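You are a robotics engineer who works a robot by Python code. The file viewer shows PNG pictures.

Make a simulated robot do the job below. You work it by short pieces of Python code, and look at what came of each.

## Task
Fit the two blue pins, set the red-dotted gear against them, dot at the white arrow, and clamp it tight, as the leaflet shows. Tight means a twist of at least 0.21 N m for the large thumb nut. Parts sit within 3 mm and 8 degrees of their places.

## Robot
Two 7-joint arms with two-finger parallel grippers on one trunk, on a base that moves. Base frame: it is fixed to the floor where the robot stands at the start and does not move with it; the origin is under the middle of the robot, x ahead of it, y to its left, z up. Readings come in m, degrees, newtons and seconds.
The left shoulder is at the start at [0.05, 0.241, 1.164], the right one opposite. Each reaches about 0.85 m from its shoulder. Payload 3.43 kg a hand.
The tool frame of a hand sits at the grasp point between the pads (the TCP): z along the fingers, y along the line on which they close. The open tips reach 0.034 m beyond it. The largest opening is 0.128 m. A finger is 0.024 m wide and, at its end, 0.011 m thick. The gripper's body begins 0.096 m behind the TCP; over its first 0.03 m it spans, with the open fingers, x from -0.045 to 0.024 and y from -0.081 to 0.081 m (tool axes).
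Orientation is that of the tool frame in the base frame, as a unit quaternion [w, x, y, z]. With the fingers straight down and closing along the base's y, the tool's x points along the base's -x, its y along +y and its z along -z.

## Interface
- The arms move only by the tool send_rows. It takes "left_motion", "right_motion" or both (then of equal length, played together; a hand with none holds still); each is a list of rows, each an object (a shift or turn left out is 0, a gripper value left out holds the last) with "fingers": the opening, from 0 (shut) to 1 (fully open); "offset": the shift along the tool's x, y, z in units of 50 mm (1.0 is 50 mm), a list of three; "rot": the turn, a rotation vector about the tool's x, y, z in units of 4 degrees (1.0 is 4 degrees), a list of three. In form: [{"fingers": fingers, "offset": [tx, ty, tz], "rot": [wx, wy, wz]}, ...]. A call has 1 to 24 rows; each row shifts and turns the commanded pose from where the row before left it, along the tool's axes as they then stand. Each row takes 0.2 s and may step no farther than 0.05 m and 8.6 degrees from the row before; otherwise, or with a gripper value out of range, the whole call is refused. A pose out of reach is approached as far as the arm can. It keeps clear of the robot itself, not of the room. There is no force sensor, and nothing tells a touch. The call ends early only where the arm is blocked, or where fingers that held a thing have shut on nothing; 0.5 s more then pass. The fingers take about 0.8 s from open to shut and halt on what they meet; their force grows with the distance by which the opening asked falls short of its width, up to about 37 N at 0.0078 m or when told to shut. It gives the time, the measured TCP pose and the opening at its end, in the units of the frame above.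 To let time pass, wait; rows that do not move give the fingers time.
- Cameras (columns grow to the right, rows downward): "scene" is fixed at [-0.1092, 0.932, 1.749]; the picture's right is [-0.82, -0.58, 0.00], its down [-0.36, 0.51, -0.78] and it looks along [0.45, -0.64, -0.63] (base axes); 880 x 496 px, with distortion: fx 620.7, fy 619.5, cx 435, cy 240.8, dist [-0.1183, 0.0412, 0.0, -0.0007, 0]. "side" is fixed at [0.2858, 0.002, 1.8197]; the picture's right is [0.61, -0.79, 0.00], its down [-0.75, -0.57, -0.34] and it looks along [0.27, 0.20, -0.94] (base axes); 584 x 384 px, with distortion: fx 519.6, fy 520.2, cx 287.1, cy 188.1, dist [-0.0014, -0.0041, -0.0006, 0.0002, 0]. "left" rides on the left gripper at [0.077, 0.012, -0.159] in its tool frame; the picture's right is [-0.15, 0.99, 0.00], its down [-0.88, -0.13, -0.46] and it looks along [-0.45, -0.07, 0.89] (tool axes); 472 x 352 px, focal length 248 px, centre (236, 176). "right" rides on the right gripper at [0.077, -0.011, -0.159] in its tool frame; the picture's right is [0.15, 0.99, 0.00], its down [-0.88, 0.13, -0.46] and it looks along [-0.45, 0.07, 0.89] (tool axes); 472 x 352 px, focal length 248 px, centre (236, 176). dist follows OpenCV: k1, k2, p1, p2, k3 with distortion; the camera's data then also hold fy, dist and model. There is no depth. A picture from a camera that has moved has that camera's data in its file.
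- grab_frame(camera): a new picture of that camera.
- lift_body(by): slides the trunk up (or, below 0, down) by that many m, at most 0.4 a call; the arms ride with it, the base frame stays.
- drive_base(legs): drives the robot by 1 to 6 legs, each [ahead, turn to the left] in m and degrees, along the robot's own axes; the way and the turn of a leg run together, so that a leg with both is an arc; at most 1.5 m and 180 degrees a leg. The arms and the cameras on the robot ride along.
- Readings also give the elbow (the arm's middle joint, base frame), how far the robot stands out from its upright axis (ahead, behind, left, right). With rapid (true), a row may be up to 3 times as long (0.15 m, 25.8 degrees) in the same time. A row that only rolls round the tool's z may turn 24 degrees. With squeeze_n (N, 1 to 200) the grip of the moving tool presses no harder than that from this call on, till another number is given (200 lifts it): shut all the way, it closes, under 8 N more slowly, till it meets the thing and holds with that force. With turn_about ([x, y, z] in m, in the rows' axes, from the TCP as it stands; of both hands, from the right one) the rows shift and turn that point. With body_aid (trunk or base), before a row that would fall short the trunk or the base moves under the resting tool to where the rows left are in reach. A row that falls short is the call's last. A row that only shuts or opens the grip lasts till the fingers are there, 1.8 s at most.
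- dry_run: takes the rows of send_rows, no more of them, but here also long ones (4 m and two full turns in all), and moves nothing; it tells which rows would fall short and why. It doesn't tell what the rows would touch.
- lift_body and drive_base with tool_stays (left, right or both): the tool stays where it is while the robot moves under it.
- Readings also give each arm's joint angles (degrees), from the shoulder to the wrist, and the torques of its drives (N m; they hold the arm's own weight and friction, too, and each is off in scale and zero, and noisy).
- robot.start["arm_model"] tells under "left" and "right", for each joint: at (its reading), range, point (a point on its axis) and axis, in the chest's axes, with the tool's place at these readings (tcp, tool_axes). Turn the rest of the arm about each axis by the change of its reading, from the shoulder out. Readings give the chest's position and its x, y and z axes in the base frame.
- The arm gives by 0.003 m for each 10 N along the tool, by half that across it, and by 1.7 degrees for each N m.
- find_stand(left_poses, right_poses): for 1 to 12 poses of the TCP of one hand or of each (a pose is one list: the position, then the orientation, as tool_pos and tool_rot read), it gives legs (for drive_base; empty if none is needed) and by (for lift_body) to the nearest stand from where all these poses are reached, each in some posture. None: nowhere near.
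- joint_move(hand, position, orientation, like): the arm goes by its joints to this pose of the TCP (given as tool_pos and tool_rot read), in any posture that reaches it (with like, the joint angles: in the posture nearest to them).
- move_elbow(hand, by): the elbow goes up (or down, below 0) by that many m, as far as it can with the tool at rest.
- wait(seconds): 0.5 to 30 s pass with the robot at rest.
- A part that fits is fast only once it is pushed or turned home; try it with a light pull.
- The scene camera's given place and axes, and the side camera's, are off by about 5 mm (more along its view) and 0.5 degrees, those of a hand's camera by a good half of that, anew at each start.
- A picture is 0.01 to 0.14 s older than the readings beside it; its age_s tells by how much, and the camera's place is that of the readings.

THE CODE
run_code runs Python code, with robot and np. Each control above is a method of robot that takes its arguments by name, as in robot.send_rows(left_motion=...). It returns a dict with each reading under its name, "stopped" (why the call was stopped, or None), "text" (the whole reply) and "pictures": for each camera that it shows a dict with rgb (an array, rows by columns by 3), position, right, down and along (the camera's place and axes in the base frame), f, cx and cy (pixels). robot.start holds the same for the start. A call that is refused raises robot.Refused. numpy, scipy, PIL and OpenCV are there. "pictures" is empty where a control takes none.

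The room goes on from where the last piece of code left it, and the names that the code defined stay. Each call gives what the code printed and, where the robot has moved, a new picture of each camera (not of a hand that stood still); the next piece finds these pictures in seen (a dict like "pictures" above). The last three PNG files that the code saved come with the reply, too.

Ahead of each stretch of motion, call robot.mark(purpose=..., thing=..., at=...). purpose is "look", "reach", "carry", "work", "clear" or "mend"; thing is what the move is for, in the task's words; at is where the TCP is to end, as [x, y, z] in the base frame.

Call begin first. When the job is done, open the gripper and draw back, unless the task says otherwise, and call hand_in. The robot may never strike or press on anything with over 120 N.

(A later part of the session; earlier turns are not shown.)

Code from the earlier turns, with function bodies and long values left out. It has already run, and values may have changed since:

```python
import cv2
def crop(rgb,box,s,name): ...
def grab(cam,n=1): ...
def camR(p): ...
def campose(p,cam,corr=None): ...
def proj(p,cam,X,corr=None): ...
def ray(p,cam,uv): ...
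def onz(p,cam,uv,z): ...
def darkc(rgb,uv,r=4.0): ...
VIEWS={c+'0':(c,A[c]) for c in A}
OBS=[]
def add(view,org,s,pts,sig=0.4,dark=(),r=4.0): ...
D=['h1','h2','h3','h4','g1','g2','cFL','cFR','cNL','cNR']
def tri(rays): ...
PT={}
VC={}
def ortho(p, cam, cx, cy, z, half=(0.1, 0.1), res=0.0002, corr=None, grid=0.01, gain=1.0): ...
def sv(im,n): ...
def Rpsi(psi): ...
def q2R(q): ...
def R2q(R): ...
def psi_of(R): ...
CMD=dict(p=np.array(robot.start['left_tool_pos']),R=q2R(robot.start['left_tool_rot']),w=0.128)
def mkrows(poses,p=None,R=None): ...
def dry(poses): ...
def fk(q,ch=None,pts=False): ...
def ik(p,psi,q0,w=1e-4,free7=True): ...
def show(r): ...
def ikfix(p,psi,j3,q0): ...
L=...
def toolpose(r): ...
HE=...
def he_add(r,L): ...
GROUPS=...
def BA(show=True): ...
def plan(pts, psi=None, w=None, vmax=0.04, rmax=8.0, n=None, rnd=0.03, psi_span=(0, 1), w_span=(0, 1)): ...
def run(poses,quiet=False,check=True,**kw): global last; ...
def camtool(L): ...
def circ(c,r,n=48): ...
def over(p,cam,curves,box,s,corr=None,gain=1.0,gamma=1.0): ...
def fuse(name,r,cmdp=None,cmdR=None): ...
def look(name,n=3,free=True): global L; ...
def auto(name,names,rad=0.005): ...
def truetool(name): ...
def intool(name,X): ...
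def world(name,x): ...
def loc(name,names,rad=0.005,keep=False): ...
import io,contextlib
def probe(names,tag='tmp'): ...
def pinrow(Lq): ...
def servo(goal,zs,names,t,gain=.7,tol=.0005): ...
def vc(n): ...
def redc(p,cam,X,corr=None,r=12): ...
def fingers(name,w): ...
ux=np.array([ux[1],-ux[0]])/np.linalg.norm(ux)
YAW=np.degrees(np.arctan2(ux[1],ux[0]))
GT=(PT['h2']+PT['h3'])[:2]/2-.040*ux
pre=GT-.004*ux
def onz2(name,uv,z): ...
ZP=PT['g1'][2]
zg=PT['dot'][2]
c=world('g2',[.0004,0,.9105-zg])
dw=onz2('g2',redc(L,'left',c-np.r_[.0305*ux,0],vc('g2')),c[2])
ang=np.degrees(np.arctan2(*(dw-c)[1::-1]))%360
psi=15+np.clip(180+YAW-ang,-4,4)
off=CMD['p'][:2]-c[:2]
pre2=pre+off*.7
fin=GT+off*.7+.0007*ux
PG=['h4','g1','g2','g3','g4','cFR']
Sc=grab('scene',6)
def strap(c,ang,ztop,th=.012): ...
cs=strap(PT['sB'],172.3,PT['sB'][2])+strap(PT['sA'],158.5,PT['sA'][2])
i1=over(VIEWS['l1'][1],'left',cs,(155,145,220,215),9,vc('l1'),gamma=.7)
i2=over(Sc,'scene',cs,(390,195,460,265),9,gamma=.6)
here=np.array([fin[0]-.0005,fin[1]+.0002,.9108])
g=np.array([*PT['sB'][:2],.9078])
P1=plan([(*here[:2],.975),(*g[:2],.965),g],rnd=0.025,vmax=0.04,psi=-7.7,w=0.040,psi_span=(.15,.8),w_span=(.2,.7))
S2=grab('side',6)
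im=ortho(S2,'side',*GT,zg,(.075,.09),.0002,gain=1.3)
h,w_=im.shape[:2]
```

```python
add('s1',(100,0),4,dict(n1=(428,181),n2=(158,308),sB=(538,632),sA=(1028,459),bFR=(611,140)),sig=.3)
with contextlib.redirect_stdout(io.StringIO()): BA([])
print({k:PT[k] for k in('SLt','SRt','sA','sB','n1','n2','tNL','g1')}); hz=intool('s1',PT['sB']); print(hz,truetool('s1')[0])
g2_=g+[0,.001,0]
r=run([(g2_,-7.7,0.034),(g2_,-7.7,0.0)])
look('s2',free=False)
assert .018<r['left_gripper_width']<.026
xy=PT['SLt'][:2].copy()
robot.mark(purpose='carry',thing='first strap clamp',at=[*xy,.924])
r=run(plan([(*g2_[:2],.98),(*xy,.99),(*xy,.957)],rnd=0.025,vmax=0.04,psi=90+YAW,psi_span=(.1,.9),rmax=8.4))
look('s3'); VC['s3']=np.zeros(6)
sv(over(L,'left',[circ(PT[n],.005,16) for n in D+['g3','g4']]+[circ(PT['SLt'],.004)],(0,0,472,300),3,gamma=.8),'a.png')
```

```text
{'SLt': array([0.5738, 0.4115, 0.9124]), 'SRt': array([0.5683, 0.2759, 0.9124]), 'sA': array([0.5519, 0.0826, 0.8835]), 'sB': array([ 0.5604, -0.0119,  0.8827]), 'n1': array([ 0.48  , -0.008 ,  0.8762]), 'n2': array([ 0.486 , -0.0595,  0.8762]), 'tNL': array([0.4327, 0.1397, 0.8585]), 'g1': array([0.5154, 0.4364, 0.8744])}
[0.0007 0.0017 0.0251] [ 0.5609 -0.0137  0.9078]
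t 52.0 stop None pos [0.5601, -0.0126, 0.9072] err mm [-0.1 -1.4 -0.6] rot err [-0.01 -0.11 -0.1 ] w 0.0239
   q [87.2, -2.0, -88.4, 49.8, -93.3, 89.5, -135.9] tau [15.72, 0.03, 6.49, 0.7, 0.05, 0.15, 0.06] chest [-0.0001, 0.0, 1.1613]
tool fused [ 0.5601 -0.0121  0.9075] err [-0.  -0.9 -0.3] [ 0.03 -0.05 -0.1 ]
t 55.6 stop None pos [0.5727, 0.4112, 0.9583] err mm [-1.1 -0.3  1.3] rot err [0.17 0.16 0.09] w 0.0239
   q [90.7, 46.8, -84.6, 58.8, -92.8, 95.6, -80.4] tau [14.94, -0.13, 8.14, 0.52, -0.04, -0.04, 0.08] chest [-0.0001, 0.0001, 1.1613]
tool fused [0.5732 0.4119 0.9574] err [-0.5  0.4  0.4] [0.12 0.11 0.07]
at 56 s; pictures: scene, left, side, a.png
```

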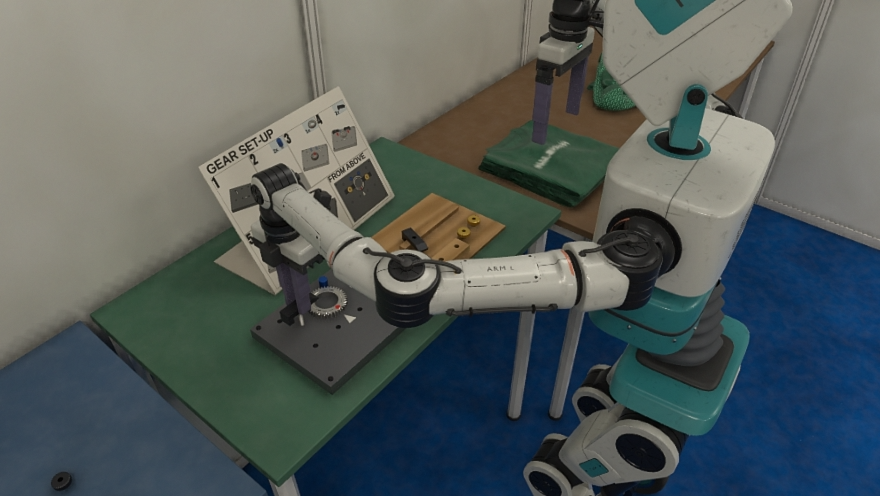

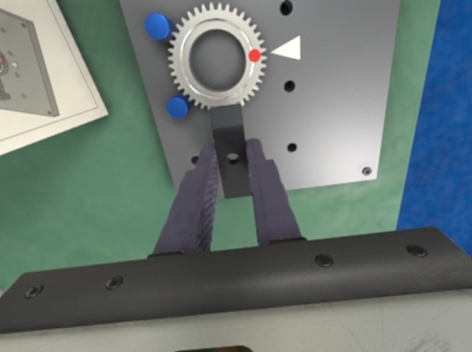

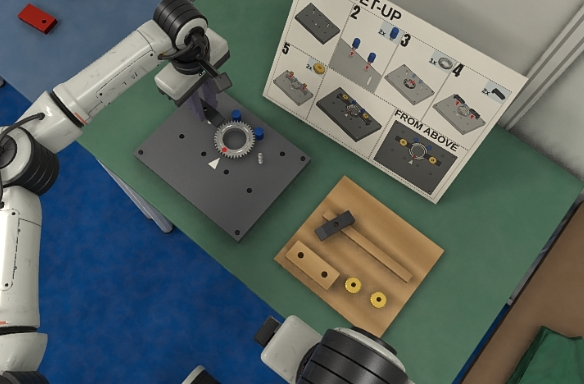

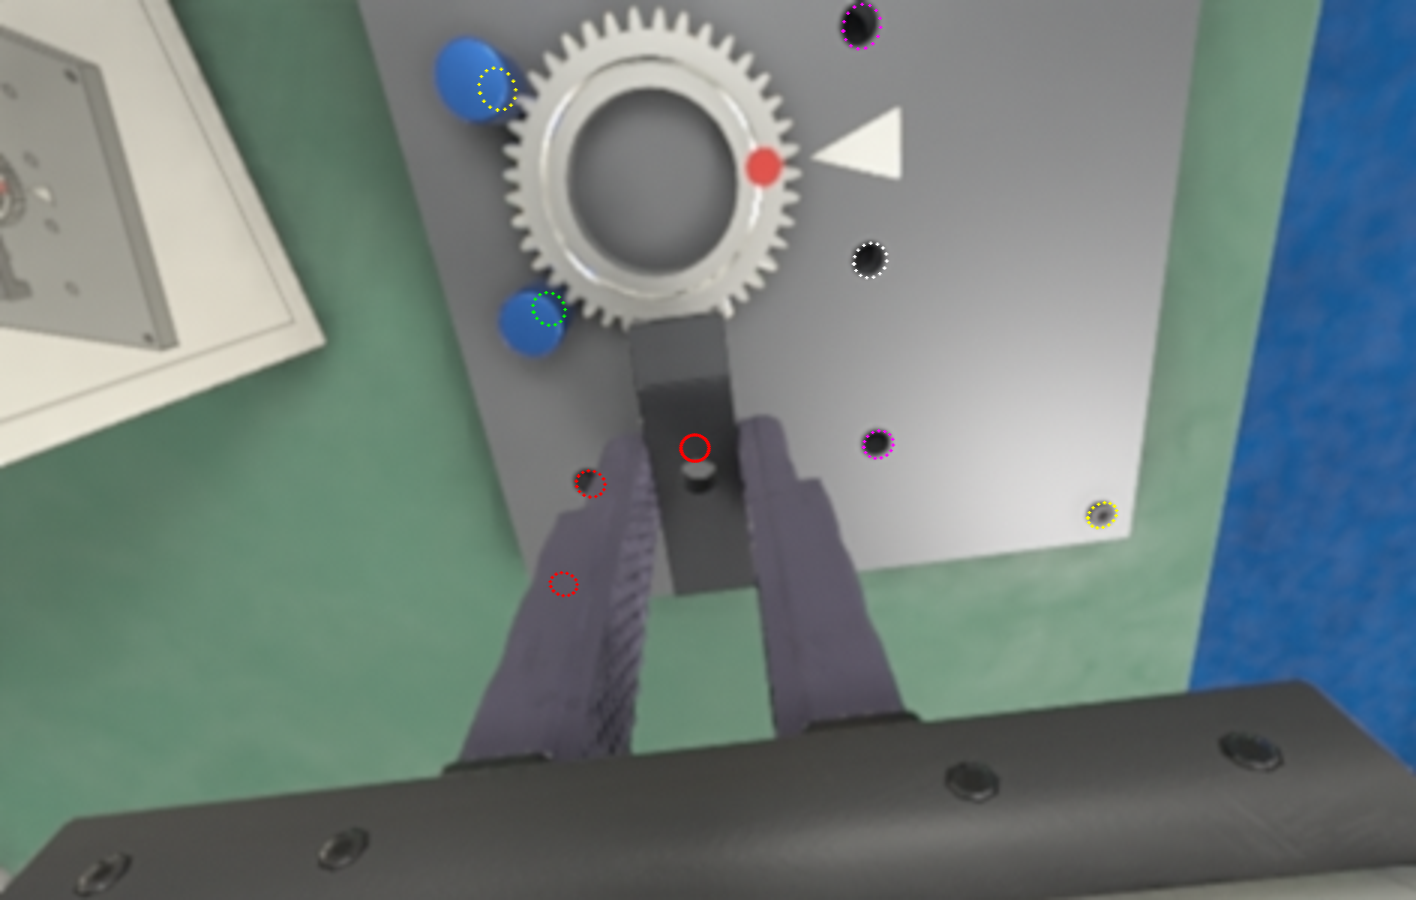

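```python
PS=['g1','g2','g3','cNL']
loc('s3',PS)
def ontool(uv,z):
    t,d=ray(HE,'left',uv); return t+d*(z-t[2])/d[2]
def tview(name): q=dict(HE); q['rgb']=VIEWS[name][1]['rgb']; return q
ims=[]
for n in('s2','s3'):
    ims.append(over(tview(n),'left',[circ([.0005,0,.025],.005,24),np.array([[x,y,.025] for x in(-.035,.026) for y in np.linspace(-.012,.012,9)])],(205,100,260,205),10,gamma=.55))
sv(np.hstack(ims),'a.png')
print(ontool(darkc(VIEWS['s2'][1]['rgb'],(233,158.5),7),.025))
Sc=grab('scene',3); sv(over(Sc,'scene',[circ(PT['SLt'],.004,12)],(265,280,335,340),14,gamma=.6),'b.png')
```

```text
loc 3 rms 0.06 tool [0.5727 0.4126 0.9578] -cmd [-1.1  1.1  0.8] [0.15 0.13 0.08]
[-0.0003  0.      0.025 ]
at 56 s; pictures: a.png, b.png
```

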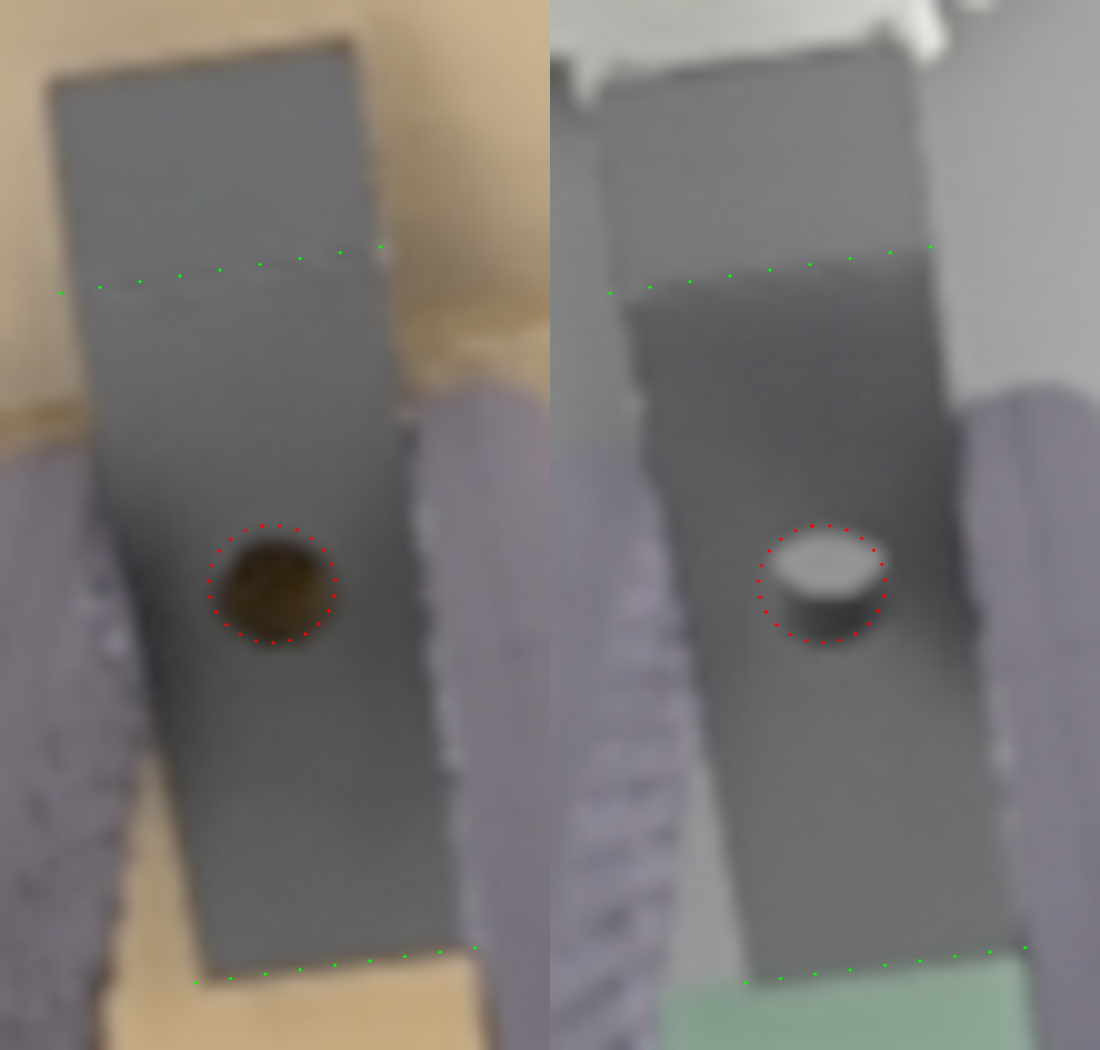

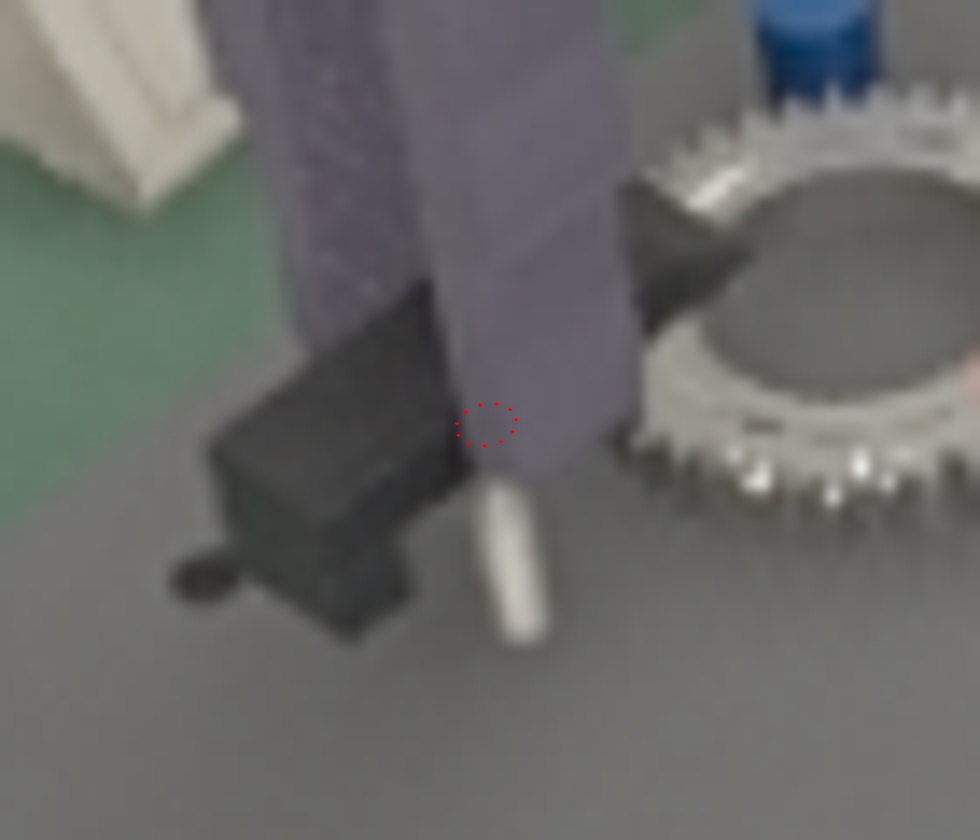

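```python
goal=PT['SLt'][:2]+[.0002,-.0001]
xy,t=servo(goal,[.954,.952],PS,truetool('s3')[0],gain=.65,tol=.0006)
psi=CMD['psi']
if np.linalg.norm(goal-t[:2])<.0009:
  for zs in [(.950,.947,.945),(.940,.933,.927,.924,.9228)]:
    r=run([((*xy,z),psi,None) for z in zs],quiet=True); t=probe(PS)
    print(zs[-1],t,((t-CMD['p'])*1000).round(1),r['left_joint torques'])
    if t[2]-zs[-1]>.002: break
crop(L['rgb'],(100,0,400,250),4,'a.png')
```

```text
servo [0.5737 0.4117 0.9536] left [ 0.3 -0.3] 15.23
0.945 [0.5735 0.4112 0.944 ] [-1.1  0.5 -1. ] [15.44, -0.06, 8.01, 0.79, -0.08, 0.13, 0.09]
0.9228 [0.5745 0.4106 0.9236] [-0.1 -0.1  0.8] [14.42, 0.56, 7.83, 0.43, -0.02, 0.05, 0.02]
at 58 s; pictures: scene, left, side, a.png
```

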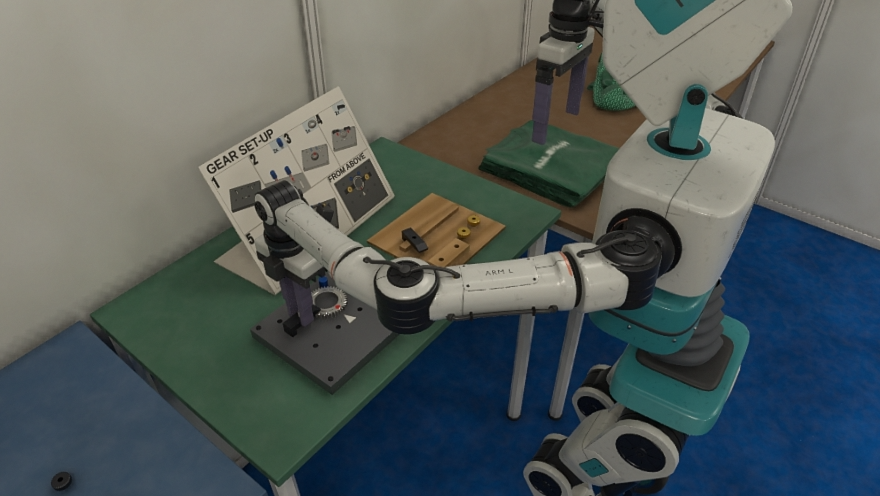

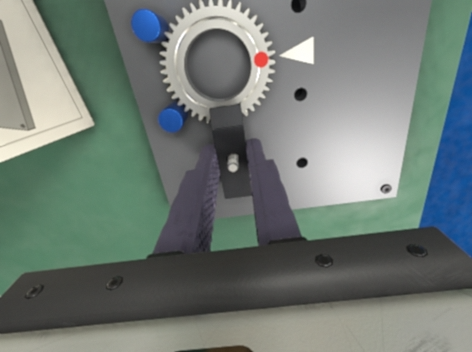

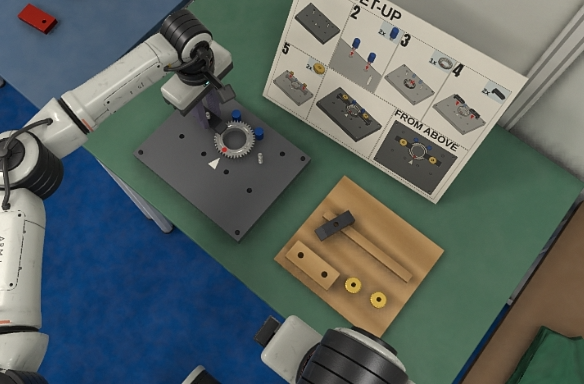

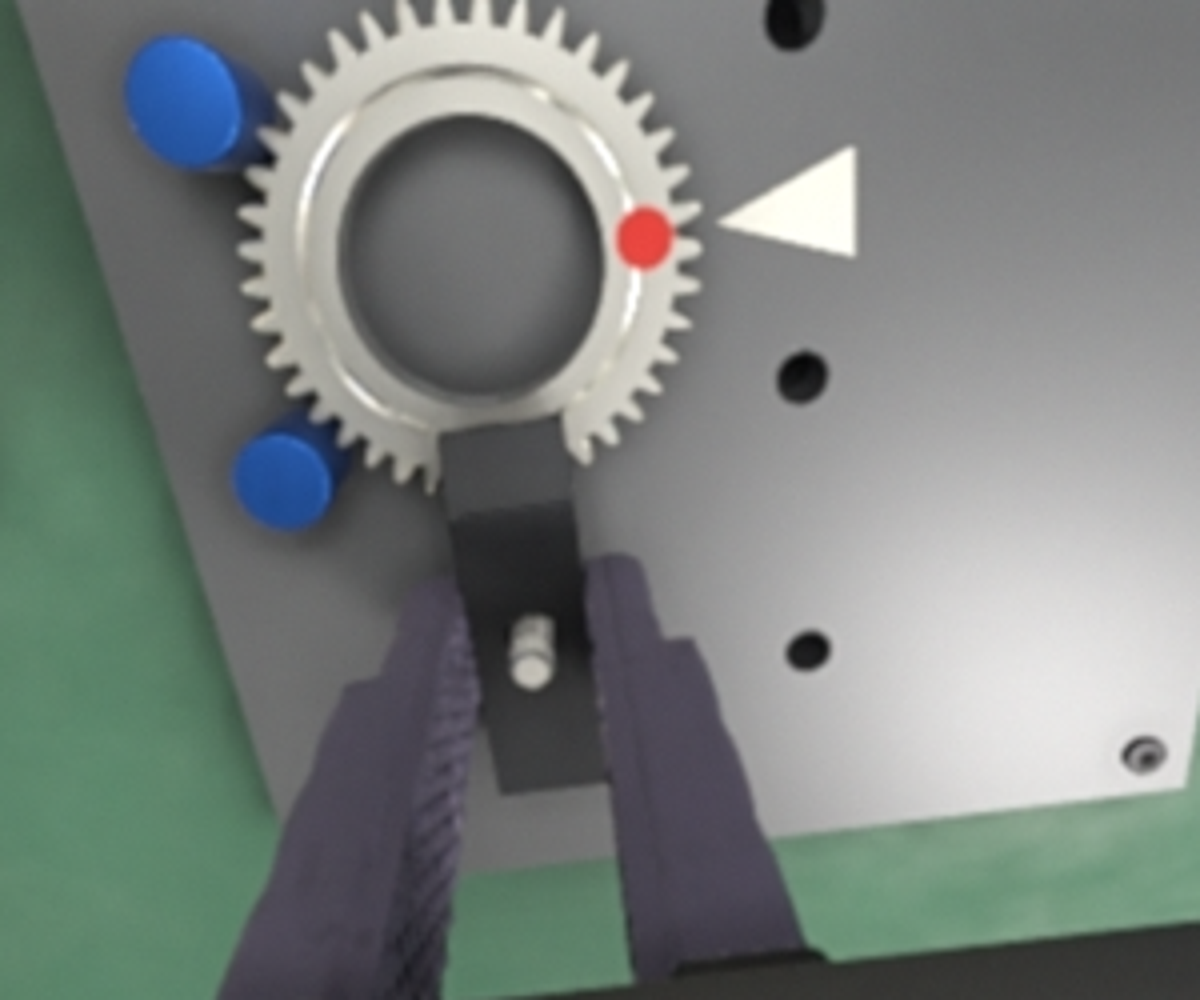

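```python
robot.mark(purpose='clear',thing='first strap clamp',at=[*xy,.97])
here=np.array([*xy,.9234])
r=run([(here,psi,0.028),(here,psi,0.038)],quiet=True)
g=np.array([*PT['sA'][:2],.9080])
robot.mark(purpose='reach',thing='second strap clamp',at=g.tolist())
r=run(plan([(*here[:2],.975),(*g[:2],.96),g],rnd=0.025,vmax=0.04,psi=158.5,psi_span=(.12,.85)))
look('t1'); VC['t1']=np.zeros(6)
sv(over(L,'left',strap(PT['sA'],158.5,PT['sB'][2])+[circ(PT[n],.0155,24) for n in('n1','n2')],(100,30,400,280),4,gamma=.7),'a.png')
```

```text
t 63.0 stop None pos [0.5506, 0.0834, 0.9081] err mm [-1.3  0.8  0.1] rot err [-0.23  0.04  0.18] w 0.0378
   q [85.2, 16.5, -85.8, 69.1, -95.1, 90.9, 31.0] tau [15.67, -0.14, 8.5, 0.66, -0.1, -0.08, 0.01] chest [-0.0004, 0.0005, 1.1649]
tool fused [0.551  0.0836 0.9085] err [-0.9  1.   0.5] [-0.17  0.03  0.12]
at 63 s; pictures: scene, left, side, a.png
```

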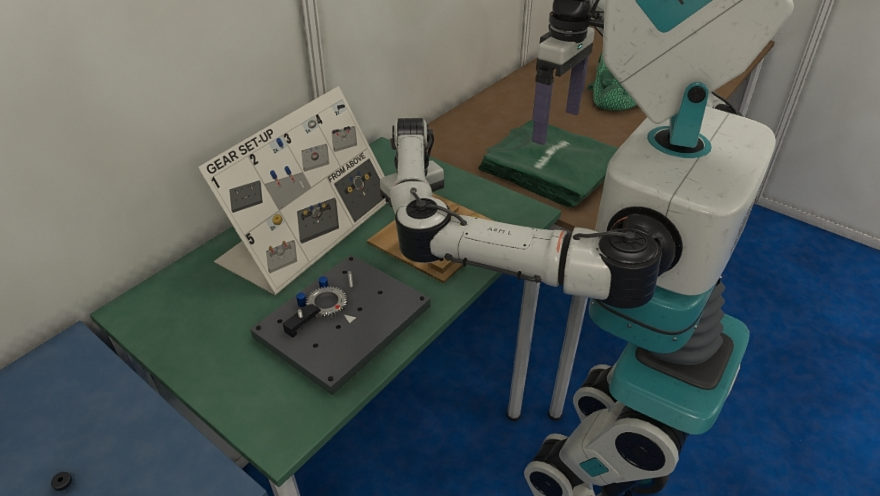

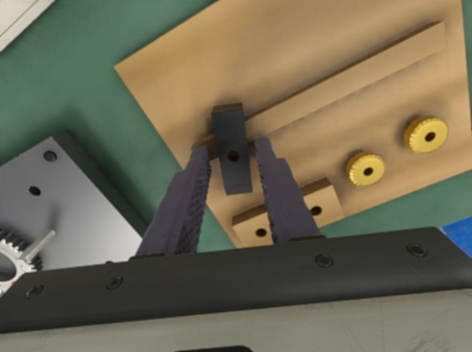

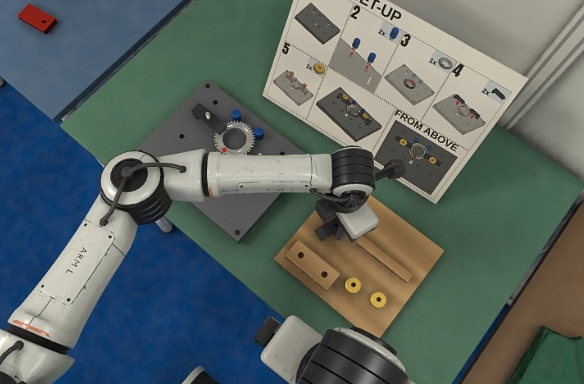

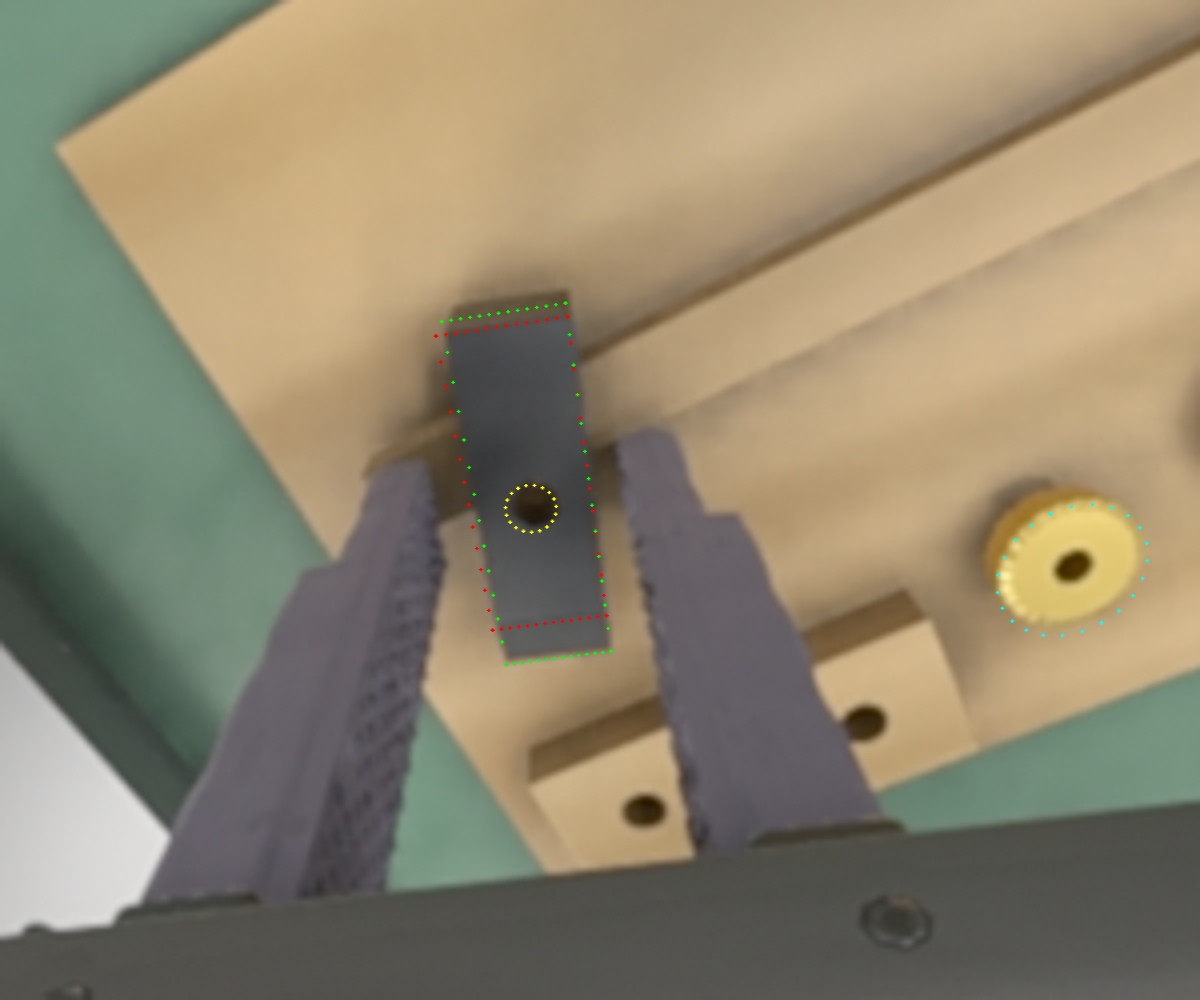

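```python
auto('t1',['n1','n2','h4','cFR'],rad=.0045); add('t1',(100,30),4,dict(tFL=(54,146),sA=(534,506),bFL=(529,786),bFR=(929,622),bNR=(978,746)))
OBS[:]=[o for o in OBS if not(o[1]=='sA' and o[0] in('l1','m1'))]
GROUPS.append(['sA','sB'])
BA(['sA','sB','n1','n2','SLt','SRt','g1','tNL'])
r=run([(g,158.5,0.0)])
look('t2',free=False)
assert .018<r['left_gripper_width']<.026
zt=intool('t1',PT['sA'])[2]
hole=ontool(darkc(L['rgb'],(233,156.5),7),zt); print('hole in tool',hole)
goal=PT['SRt'][:2]-(Rpsi(90+YAW)@hole)[:2]; print(goal)
robot.mark(purpose='carry',thing='second strap clamp',at=[*goal,.924])
r=run(plan([(*g[:2],.975),(*goal,.985),(*goal,.956)],rnd=0.025,vmax=0.035,psi=90+YAW,psi_span=(.12,.88)))
look('t3'); VC['t3']=np.zeros(6)
sv(over(L,'left',[circ(PT[n],.005,16) for n in D+['g3','g4']]+[circ(PT['SRt'],.004),circ(world('t3',hole),.005,16)],(0,0,472,300),3,gamma=.8),'a.png')
```

```text
n1 [ 0.3 -1.4]; n2 [-0.  -1.2]; h4 [ 0.9 -0.5]; cFR [ 1.  -0.9]; 
left [ 1.4957 -1.4799  3.993 ] [-0.0499  0.2641 -0.0272] sd [0.2074 0.6194 1.2118] finger [0.0116 0.0647 0.0325]
SLt [0.5739 0.4114 0.9123] [0.4 0.3 1.4]
SRt [0.5684 0.2757 0.9122] [0.3 0.2 1.4]
g1 [0.5156 0.4363 0.8742] [0.3 0.3 1.4]
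n1 [ 0.4801 -0.0083  0.8756] [0.3 0.2 1.4]
n2 [ 0.486  -0.0599  0.8757] [0.3 0.3 1.4]
sA [0.5521 0.0827 0.8827] [0.3 0.3 1.4]
sB [ 0.5604 -0.012   0.8825] [0.4 0.3 1.4]
tNL [0.4328 0.1396 0.8577] [0.3 0.3 1.5]
scene0 29 rms 0.22 [('bNR', array([-0.1, -0.8]))] 
side0 31 rms 0.24 [('bNR', array([0.2, 0.8]))] 
left0 25 rms 0.22 [] [-0.03  0.07  0.19  0.   -0.02  0.01]
right0 15 rms 0.18 [] [-0.06  0.02  0.   -0.01 -0.02 -0.  ]
l1 16 rms 0.30 [('SRt', array([0.8, 0.4]))] [ 0.17  0.44  0.01 -0.11  0.02  0.01]
l2 16 rms 0.25 [('bFL', array([-1. ,  0.1]))] [ 0.05 -0.1   0.27  0.02  0.02  0.02]
l3 6 rms 0.11 [] [ 0.23  0.01 -0.05 -0.01  0.03  0.03]
l4 10 rms 0.10 [] [ 0.13 -0.04 -0.    0.02 -0.01  0.03]
l5 7 rms 0.06 [] [-0.32  0.03 -1.93  0.02 -0.05 -0.03]
m1 2 rms 0.03 [] [-0.21 -0.28 -0.08  0.04 -0.03  0.01]
m2 7 rms 0.06 [] [ 0.48  0.12  0.34 -0.04  0.04  0.01]
g1 9 rms 0.22 [] [ 0.19 -0.43 -0.07  0.04  0.02 -0.08]
g2 6 rms 0.08 [] [ 0.17  0.03  0.25 -0.    0.06 -0.01]
s1 5 rms 0.16 [] [-0.73 -0.21  0.16  0.02 -0.05 -0.05]
t1 9 rms 0.24 [] [-0.29  0.35 -0.4  -0.04 -0.    0.03]
t 63.7 stop None pos [0.5506, 0.0832, 0.9081] err mm [-1.3  0.6  0.1] rot err [-0.36 -0.05  0.18] w 0.0237
   q [85.2, 16.5, -85.8, 69.2, -95.1, 90.8, 31.0] tau [15.49, 0.58, 8.31, 0.94, -0.18, -0.02, 0.01] chest [-0.0004, 0.0004, 1.1649]
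tool fused [0.5506 0.0839 0.9087] err [-1.3  1.3  0.7] [-0.34 -0.02  0.18]
hole in tool [ 0.0016 -0.0002  0.0264]
[0.5683 0.2773]
t 67.2 stop None pos [0.5674, 0.2777, 0.9559] err mm [-0.9  0.4 -0.1] rot err [-0.08  0.24 -0.07] w 0.0238
   q [89.1, 38.7, -83.2, 71.0, -92.6, 95.8, -60.5] tau [16.47, 0.39, 9.16, 0.89, -0.04, 0.1, 0.01] chest [-0.0002, 0.0005, 1.1649]
tool fused [0.568  0.278  0.9561] err [-0.3  0.7  0.1] [-0.01  0.14 -0.06]
at 67 s; pictures: scene, left, side, a.png
```

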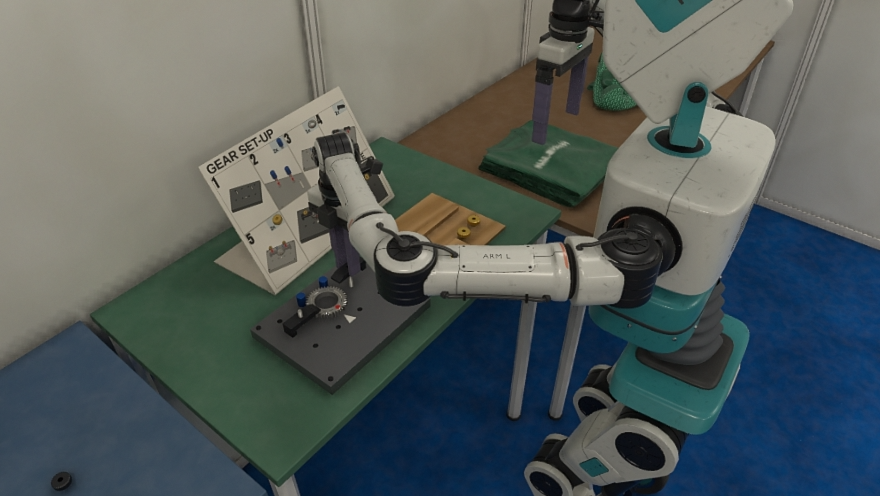

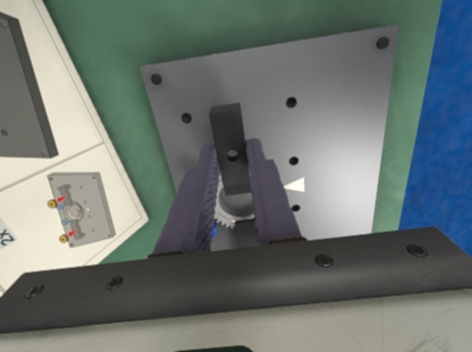

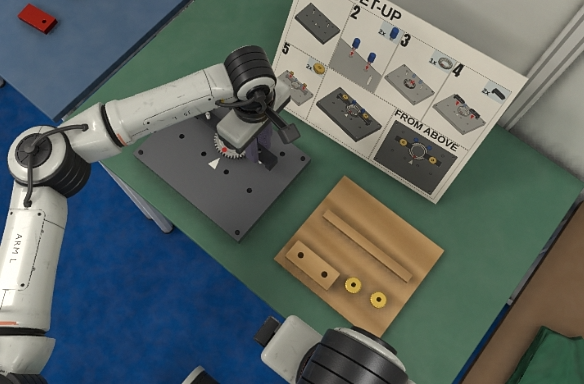

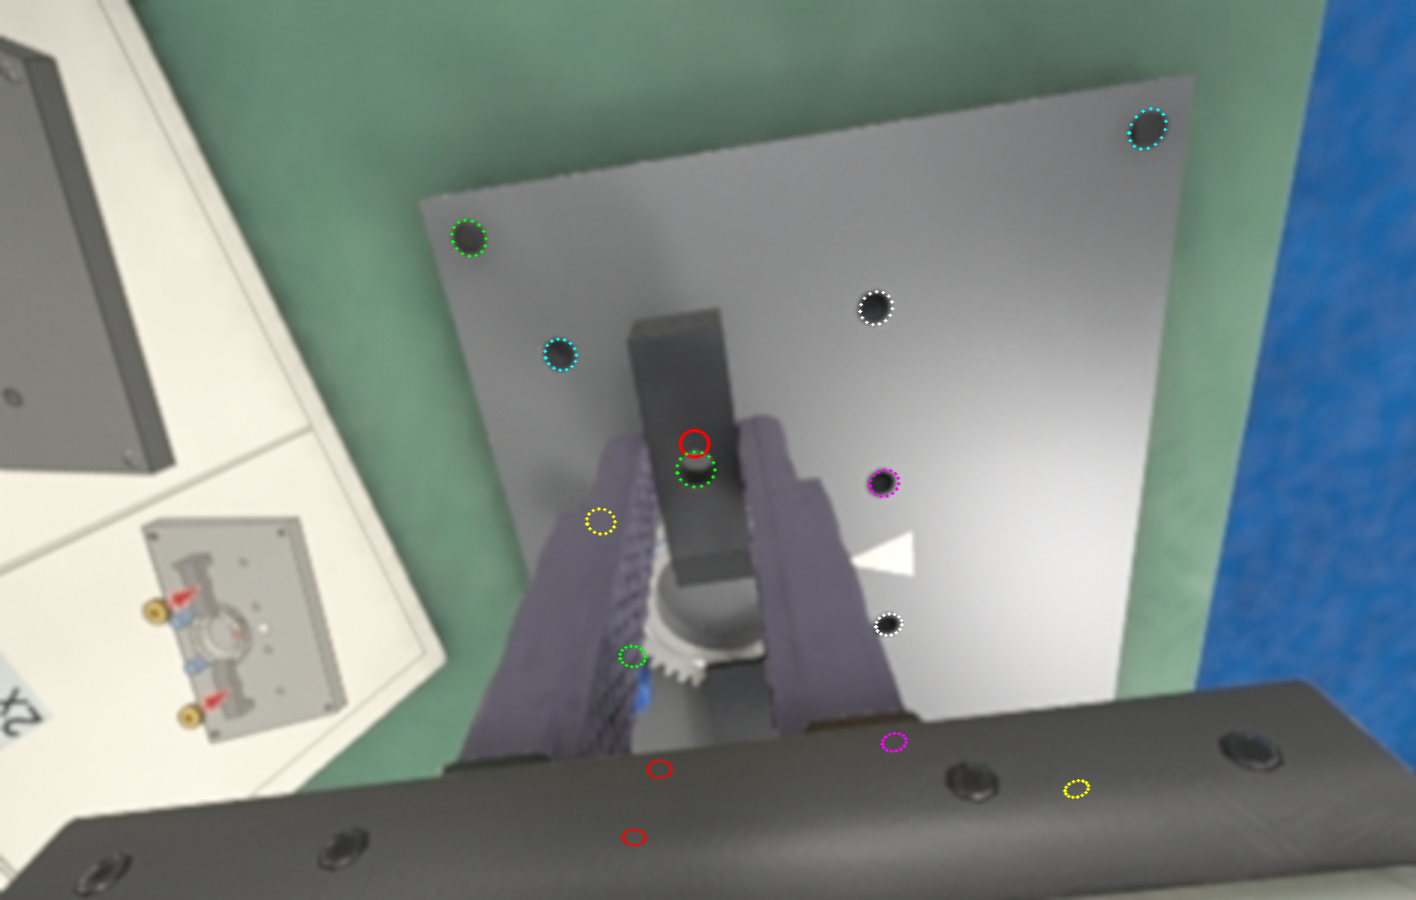

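```python
PR=['h4','cFR','cNR','g4','g3']
t=loc('t3',PR,keep=True); print(goal-t[:2])
xy,t=servo(goal,[.9535,.952],PR,t,gain=.65,tol=.0006)
psi=CMD['psi']
if np.linalg.norm(goal-t[:2])<.0009:
  for zs in [(.951,.948,.946),(.941,.934,.928,.925,.924)]:
    r=run([((*xy,z),psi,None) for z in zs],quiet=True); t=probe(PR)
    print(zs[-1],t,((t-CMD['p'])*1000).round(1),r['left_joint torques'])
    if t[2]-zs[-1]>.002: break
sv(over(L,'left',[circ(PT['SRt'],.0035,16)],(140,60,330,230),6,vc('tmp'),gamma=.8),'a.png')
```

```text
loc 5 rms 0.31 tool [0.5675 0.2781 0.9568] -cmd [-0.8  0.7  0.8] [ 0.05  0.04 -0.01]
[ 0.0008 -0.0007]
servo [0.5683 0.2776 0.954 ] left [-0.  -0.3] 15.84
0.946 [0.5686 0.2777 0.9467] [-0.3  0.9  0.7] [15.64, 0.58, 8.95, 0.8, -0.07, -0.04, 0.04]
0.924 [0.5682 0.2767 0.9257] [-0.7 -0.1  1.7] [15.46, 0.08, 8.65, 0.47, 0.03, -0.15, 0.04]
at 70 s; pictures: scene, left, side, a.png
```

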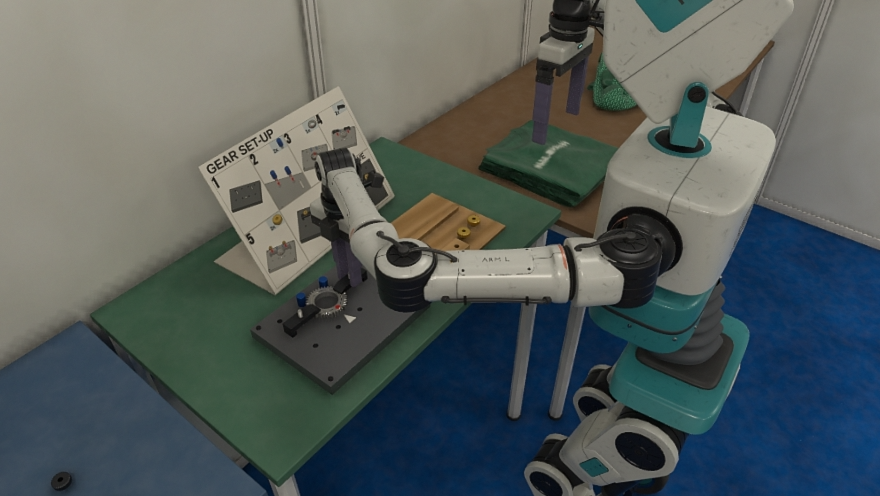

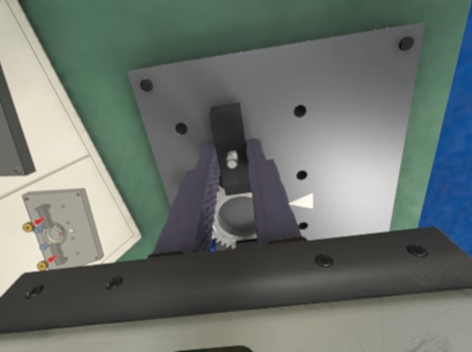

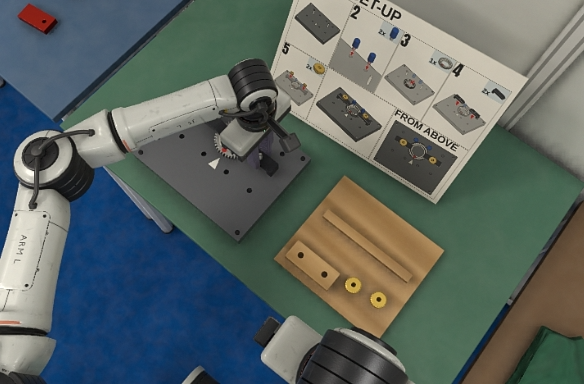

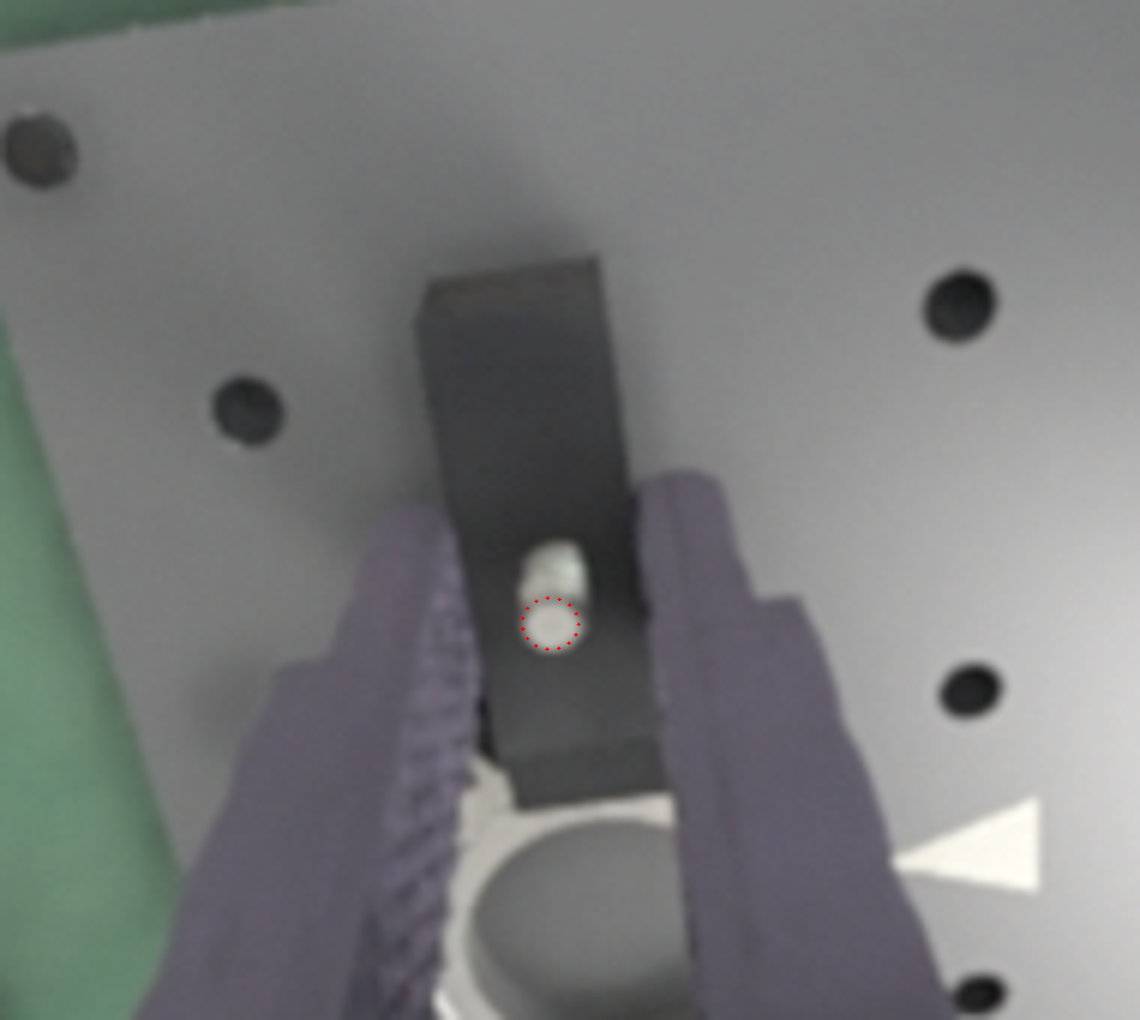

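```python
SR,SL=PT['SRt'][:2].copy(),PT['SLt'][:2].copy(); N1,N2=PT['n1'][:2].copy(),PT['n2'][:2].copy()
a=dry([((*xy,.97),87.5),((*N1,.95),250),((*N1,.8985),260),((*N1,.97),260),((*SR,.97),310),((*SR,.95),310),((*SR,.945),150),((*SR,.94),-10)])['text']
assert 'every row' in a
robot.mark(purpose='clear',thing='second strap clamp',at=[*xy,.97])
here=np.array([*xy,.9247])
r=run([(here,psi,0.028),(here,psi,0.038)],quiet=True)
g=np.array([*N1,.8990])
robot.mark(purpose='reach',thing='first thumb nut',at=g.tolist())
P1=plan([(*here[:2],.972),(*g[:2],.955),(*g[:2],.918)],rnd=0.022,vmax=0.04,psi=258,w=.044,psi_span=(.075,.97),rmax=8.55); print(len(P1))
r=run(P1)
look('n1'); VC['n1']=np.zeros(6)
sv(over(L,'left',[circ(PT[n],.015,24) for n in('n1','n2')],(100,30,400,280),4,gamma=.9),'a.png')
```

```text
every row is in reach
25
t 76.8 stop None pos [0.4795, -0.0087, 0.9174] err mm [-0.6 -0.4 -0.6] rot err [ 0.27  0.22 -0.02] w 0.0437
   q [86.7, 8.2, -87.2, 78.4, -93.6, 91.8, 148.1] tau [14.5, -0.18, 8.72, 0.38, -0.17, 0.01, 0.0] chest [0.0001, -0.0008, 1.1634]
tool fused [ 0.4799 -0.0087  0.918 ] err [-0.2 -0.4 -0. ] [ 0.16  0.15 -0.01]
at 77 s; pictures: scene, left, side, a.png
```

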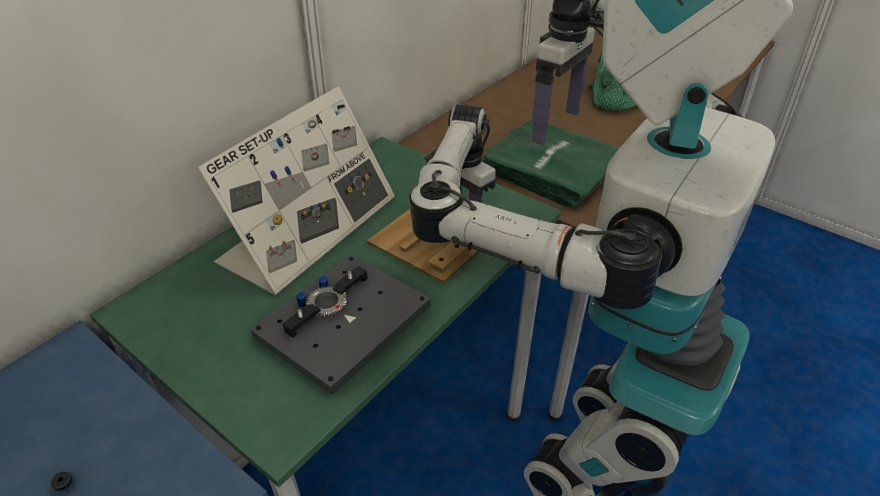

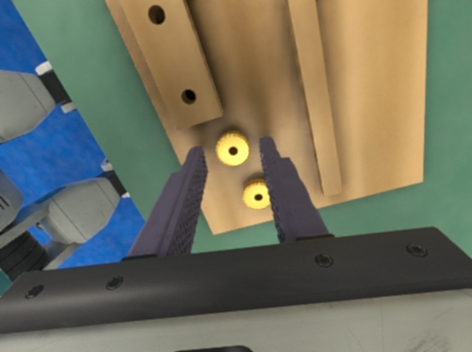

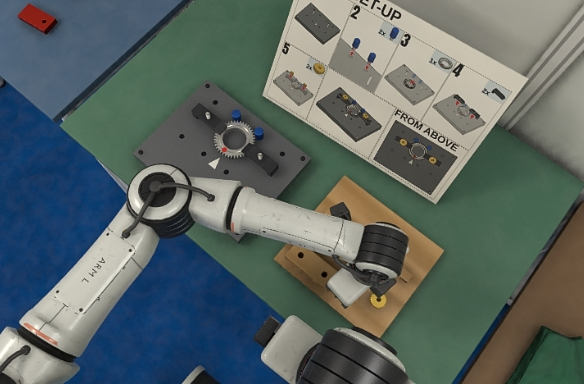

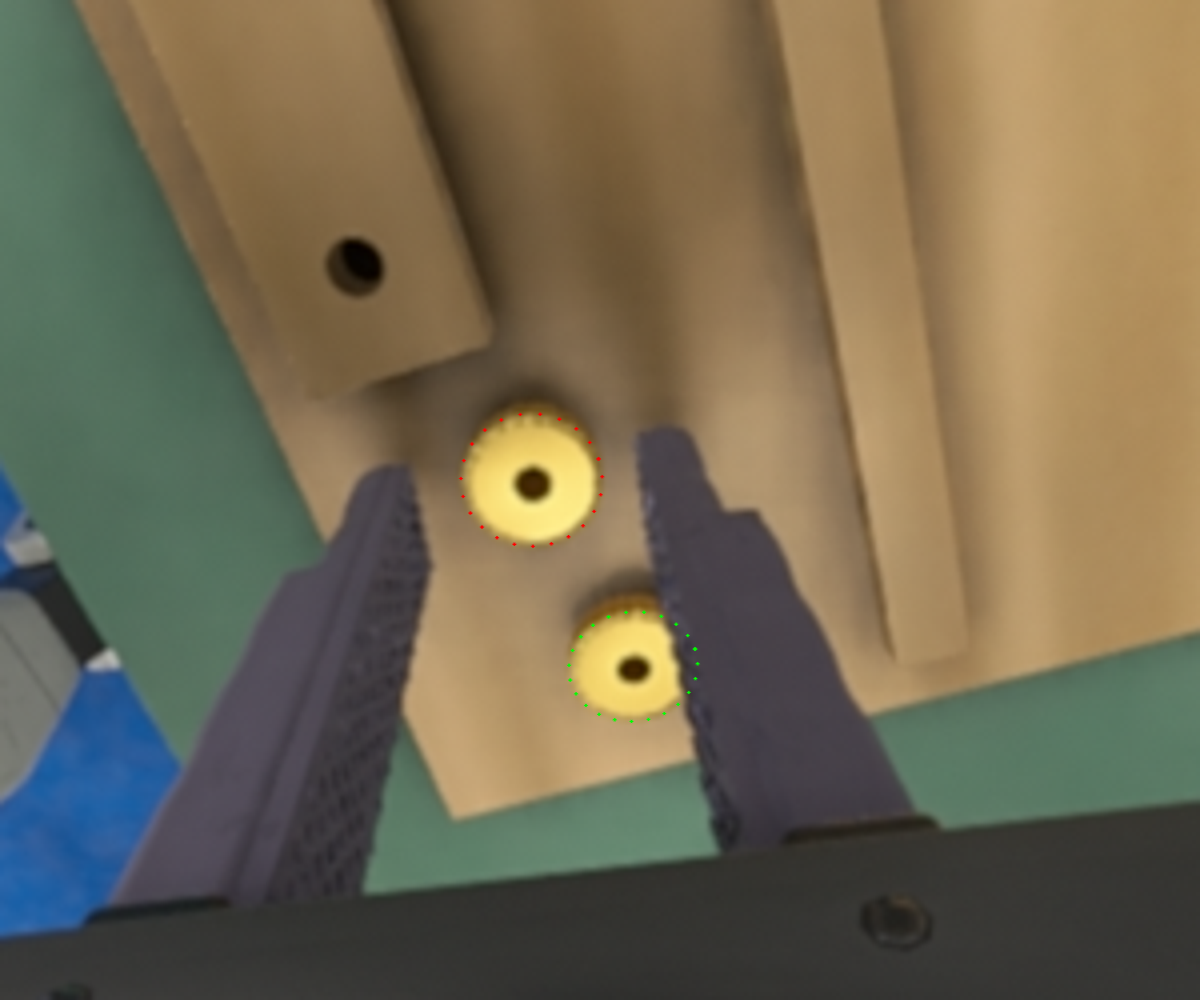

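```python
auto('n1',['n1','n2'],rad=.0045); add('n1',(100,30),4,dict(tNR=(454,823),bFR=(492,345)))
with contextlib.redirect_stdout(io.StringIO()): BA([])
print({k:PT[k] for k in('SLt','SRt','n1','n2','tNL','g1')})
e=intool('n1',PT['n1']); print('nut in tool',e)
g[:2]=CMD['p'][:2]+.8*(CMD['R']@[e[0],e[1],0])[:2]
r=run(plan([g],w=.040,vmax=.012)+[(g,258,0.0)])
look('n2',free=False); loc('n2',['n1','n2'],rad=.0045)
assert .024<r['left_gripper_width']<.032
zt=.5*(truetool('n2')[0][2]+g[2])-PT['n1'][2]
nuv=darkc(L['rgb'],proj(HE,'left',[0,0,zt]),8); hole=ontool(nuv,zt); print('hole in tool',hole,nuv)
SR,SL=PT['SRt'][:2].copy(),PT['SLt'][:2].copy()
PSI0=308
goal=SR-(Rpsi(PSI0)@hole)[:2]
robot.mark(purpose='carry',thing='first thumb nut',at=[*goal,.95])
r=run(plan([(*g[:2],.965),(*goal,.985),(*goal,.960)],rnd=0.025,vmax=0.04,psi=PSI0,psi_span=(.25,.92)))
look('n3'); VC['n3']=np.zeros(6); print(darkc(L['rgb'],nuv,8))
sv(over(L,'left',[circ(PT[n],.005,16) for n in D+['g3','g4']]+[circ(PT['SRt'],.004),circ(world('n3',hole),.015,24)],(0,0,472,300),3,gamma=.8),'a.png')
```

```text
n1 [0.3 0.4]; n2 [0.2 0.3]; 
{'SLt': array([0.5739, 0.4114, 0.9122]), 'SRt': array([0.5685, 0.2757, 0.9122]), 'n1': array([ 0.4802, -0.0084,  0.8755]), 'n2': array([ 0.4861, -0.06  ,  0.8755]), 'tNL': array([0.4328, 0.1395, 0.8578]), 'g1': array([0.5155, 0.4363, 0.8741])}
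nut in tool [-0.0001  0.0004  0.0425]
t 78.1 stop None pos [0.4783, -0.009, 0.9011] err mm [-2.2 -0.6  2.1] rot err [ 0.18  0.14 -0.02] w 0.0287
   q [85.1, 8.2, -88.3, 78.2, -94.9, 90.1, 148.0] tau [14.8, -0.05, 8.66, 0.75, -0.05, 0.02, 0.06] chest [0.0, -0.0008, 1.1634]
tool fused [ 0.4789 -0.0088  0.9001] err [-1.6 -0.4  1.1] [0.11 0.11 0.01]
loc 2 rms 0.61 tool [ 0.4793 -0.0113  0.8924] -cmd [-1.2 -2.9 -6.6] [0.2  0.12 0.23]
hole in tool [0.0018 0.0003 0.0202] [232.6112 159.3645]
t 80.9 stop None pos [0.5689, 0.2734, 0.962] err mm [-0.4 -0.6  2. ] rot err [ 0.05  0.1  -0.05] w 0.0287
   q [90.0, 37.8, -83.4, 70.0, -92.2, 96.3, 160.1] tau [16.01, 0.24, 8.74, 0.98, -0.15, 0.01, 0.11] chest [0.0001, -0.0008, 1.1634]
tool fused [0.5692 0.2742 0.9608] err [-0.1  0.2  0.8] [-0.02  0.11 -0.01]
[232.1234 159.1291]
at 81 s; pictures: scene, left, side, a.png
```

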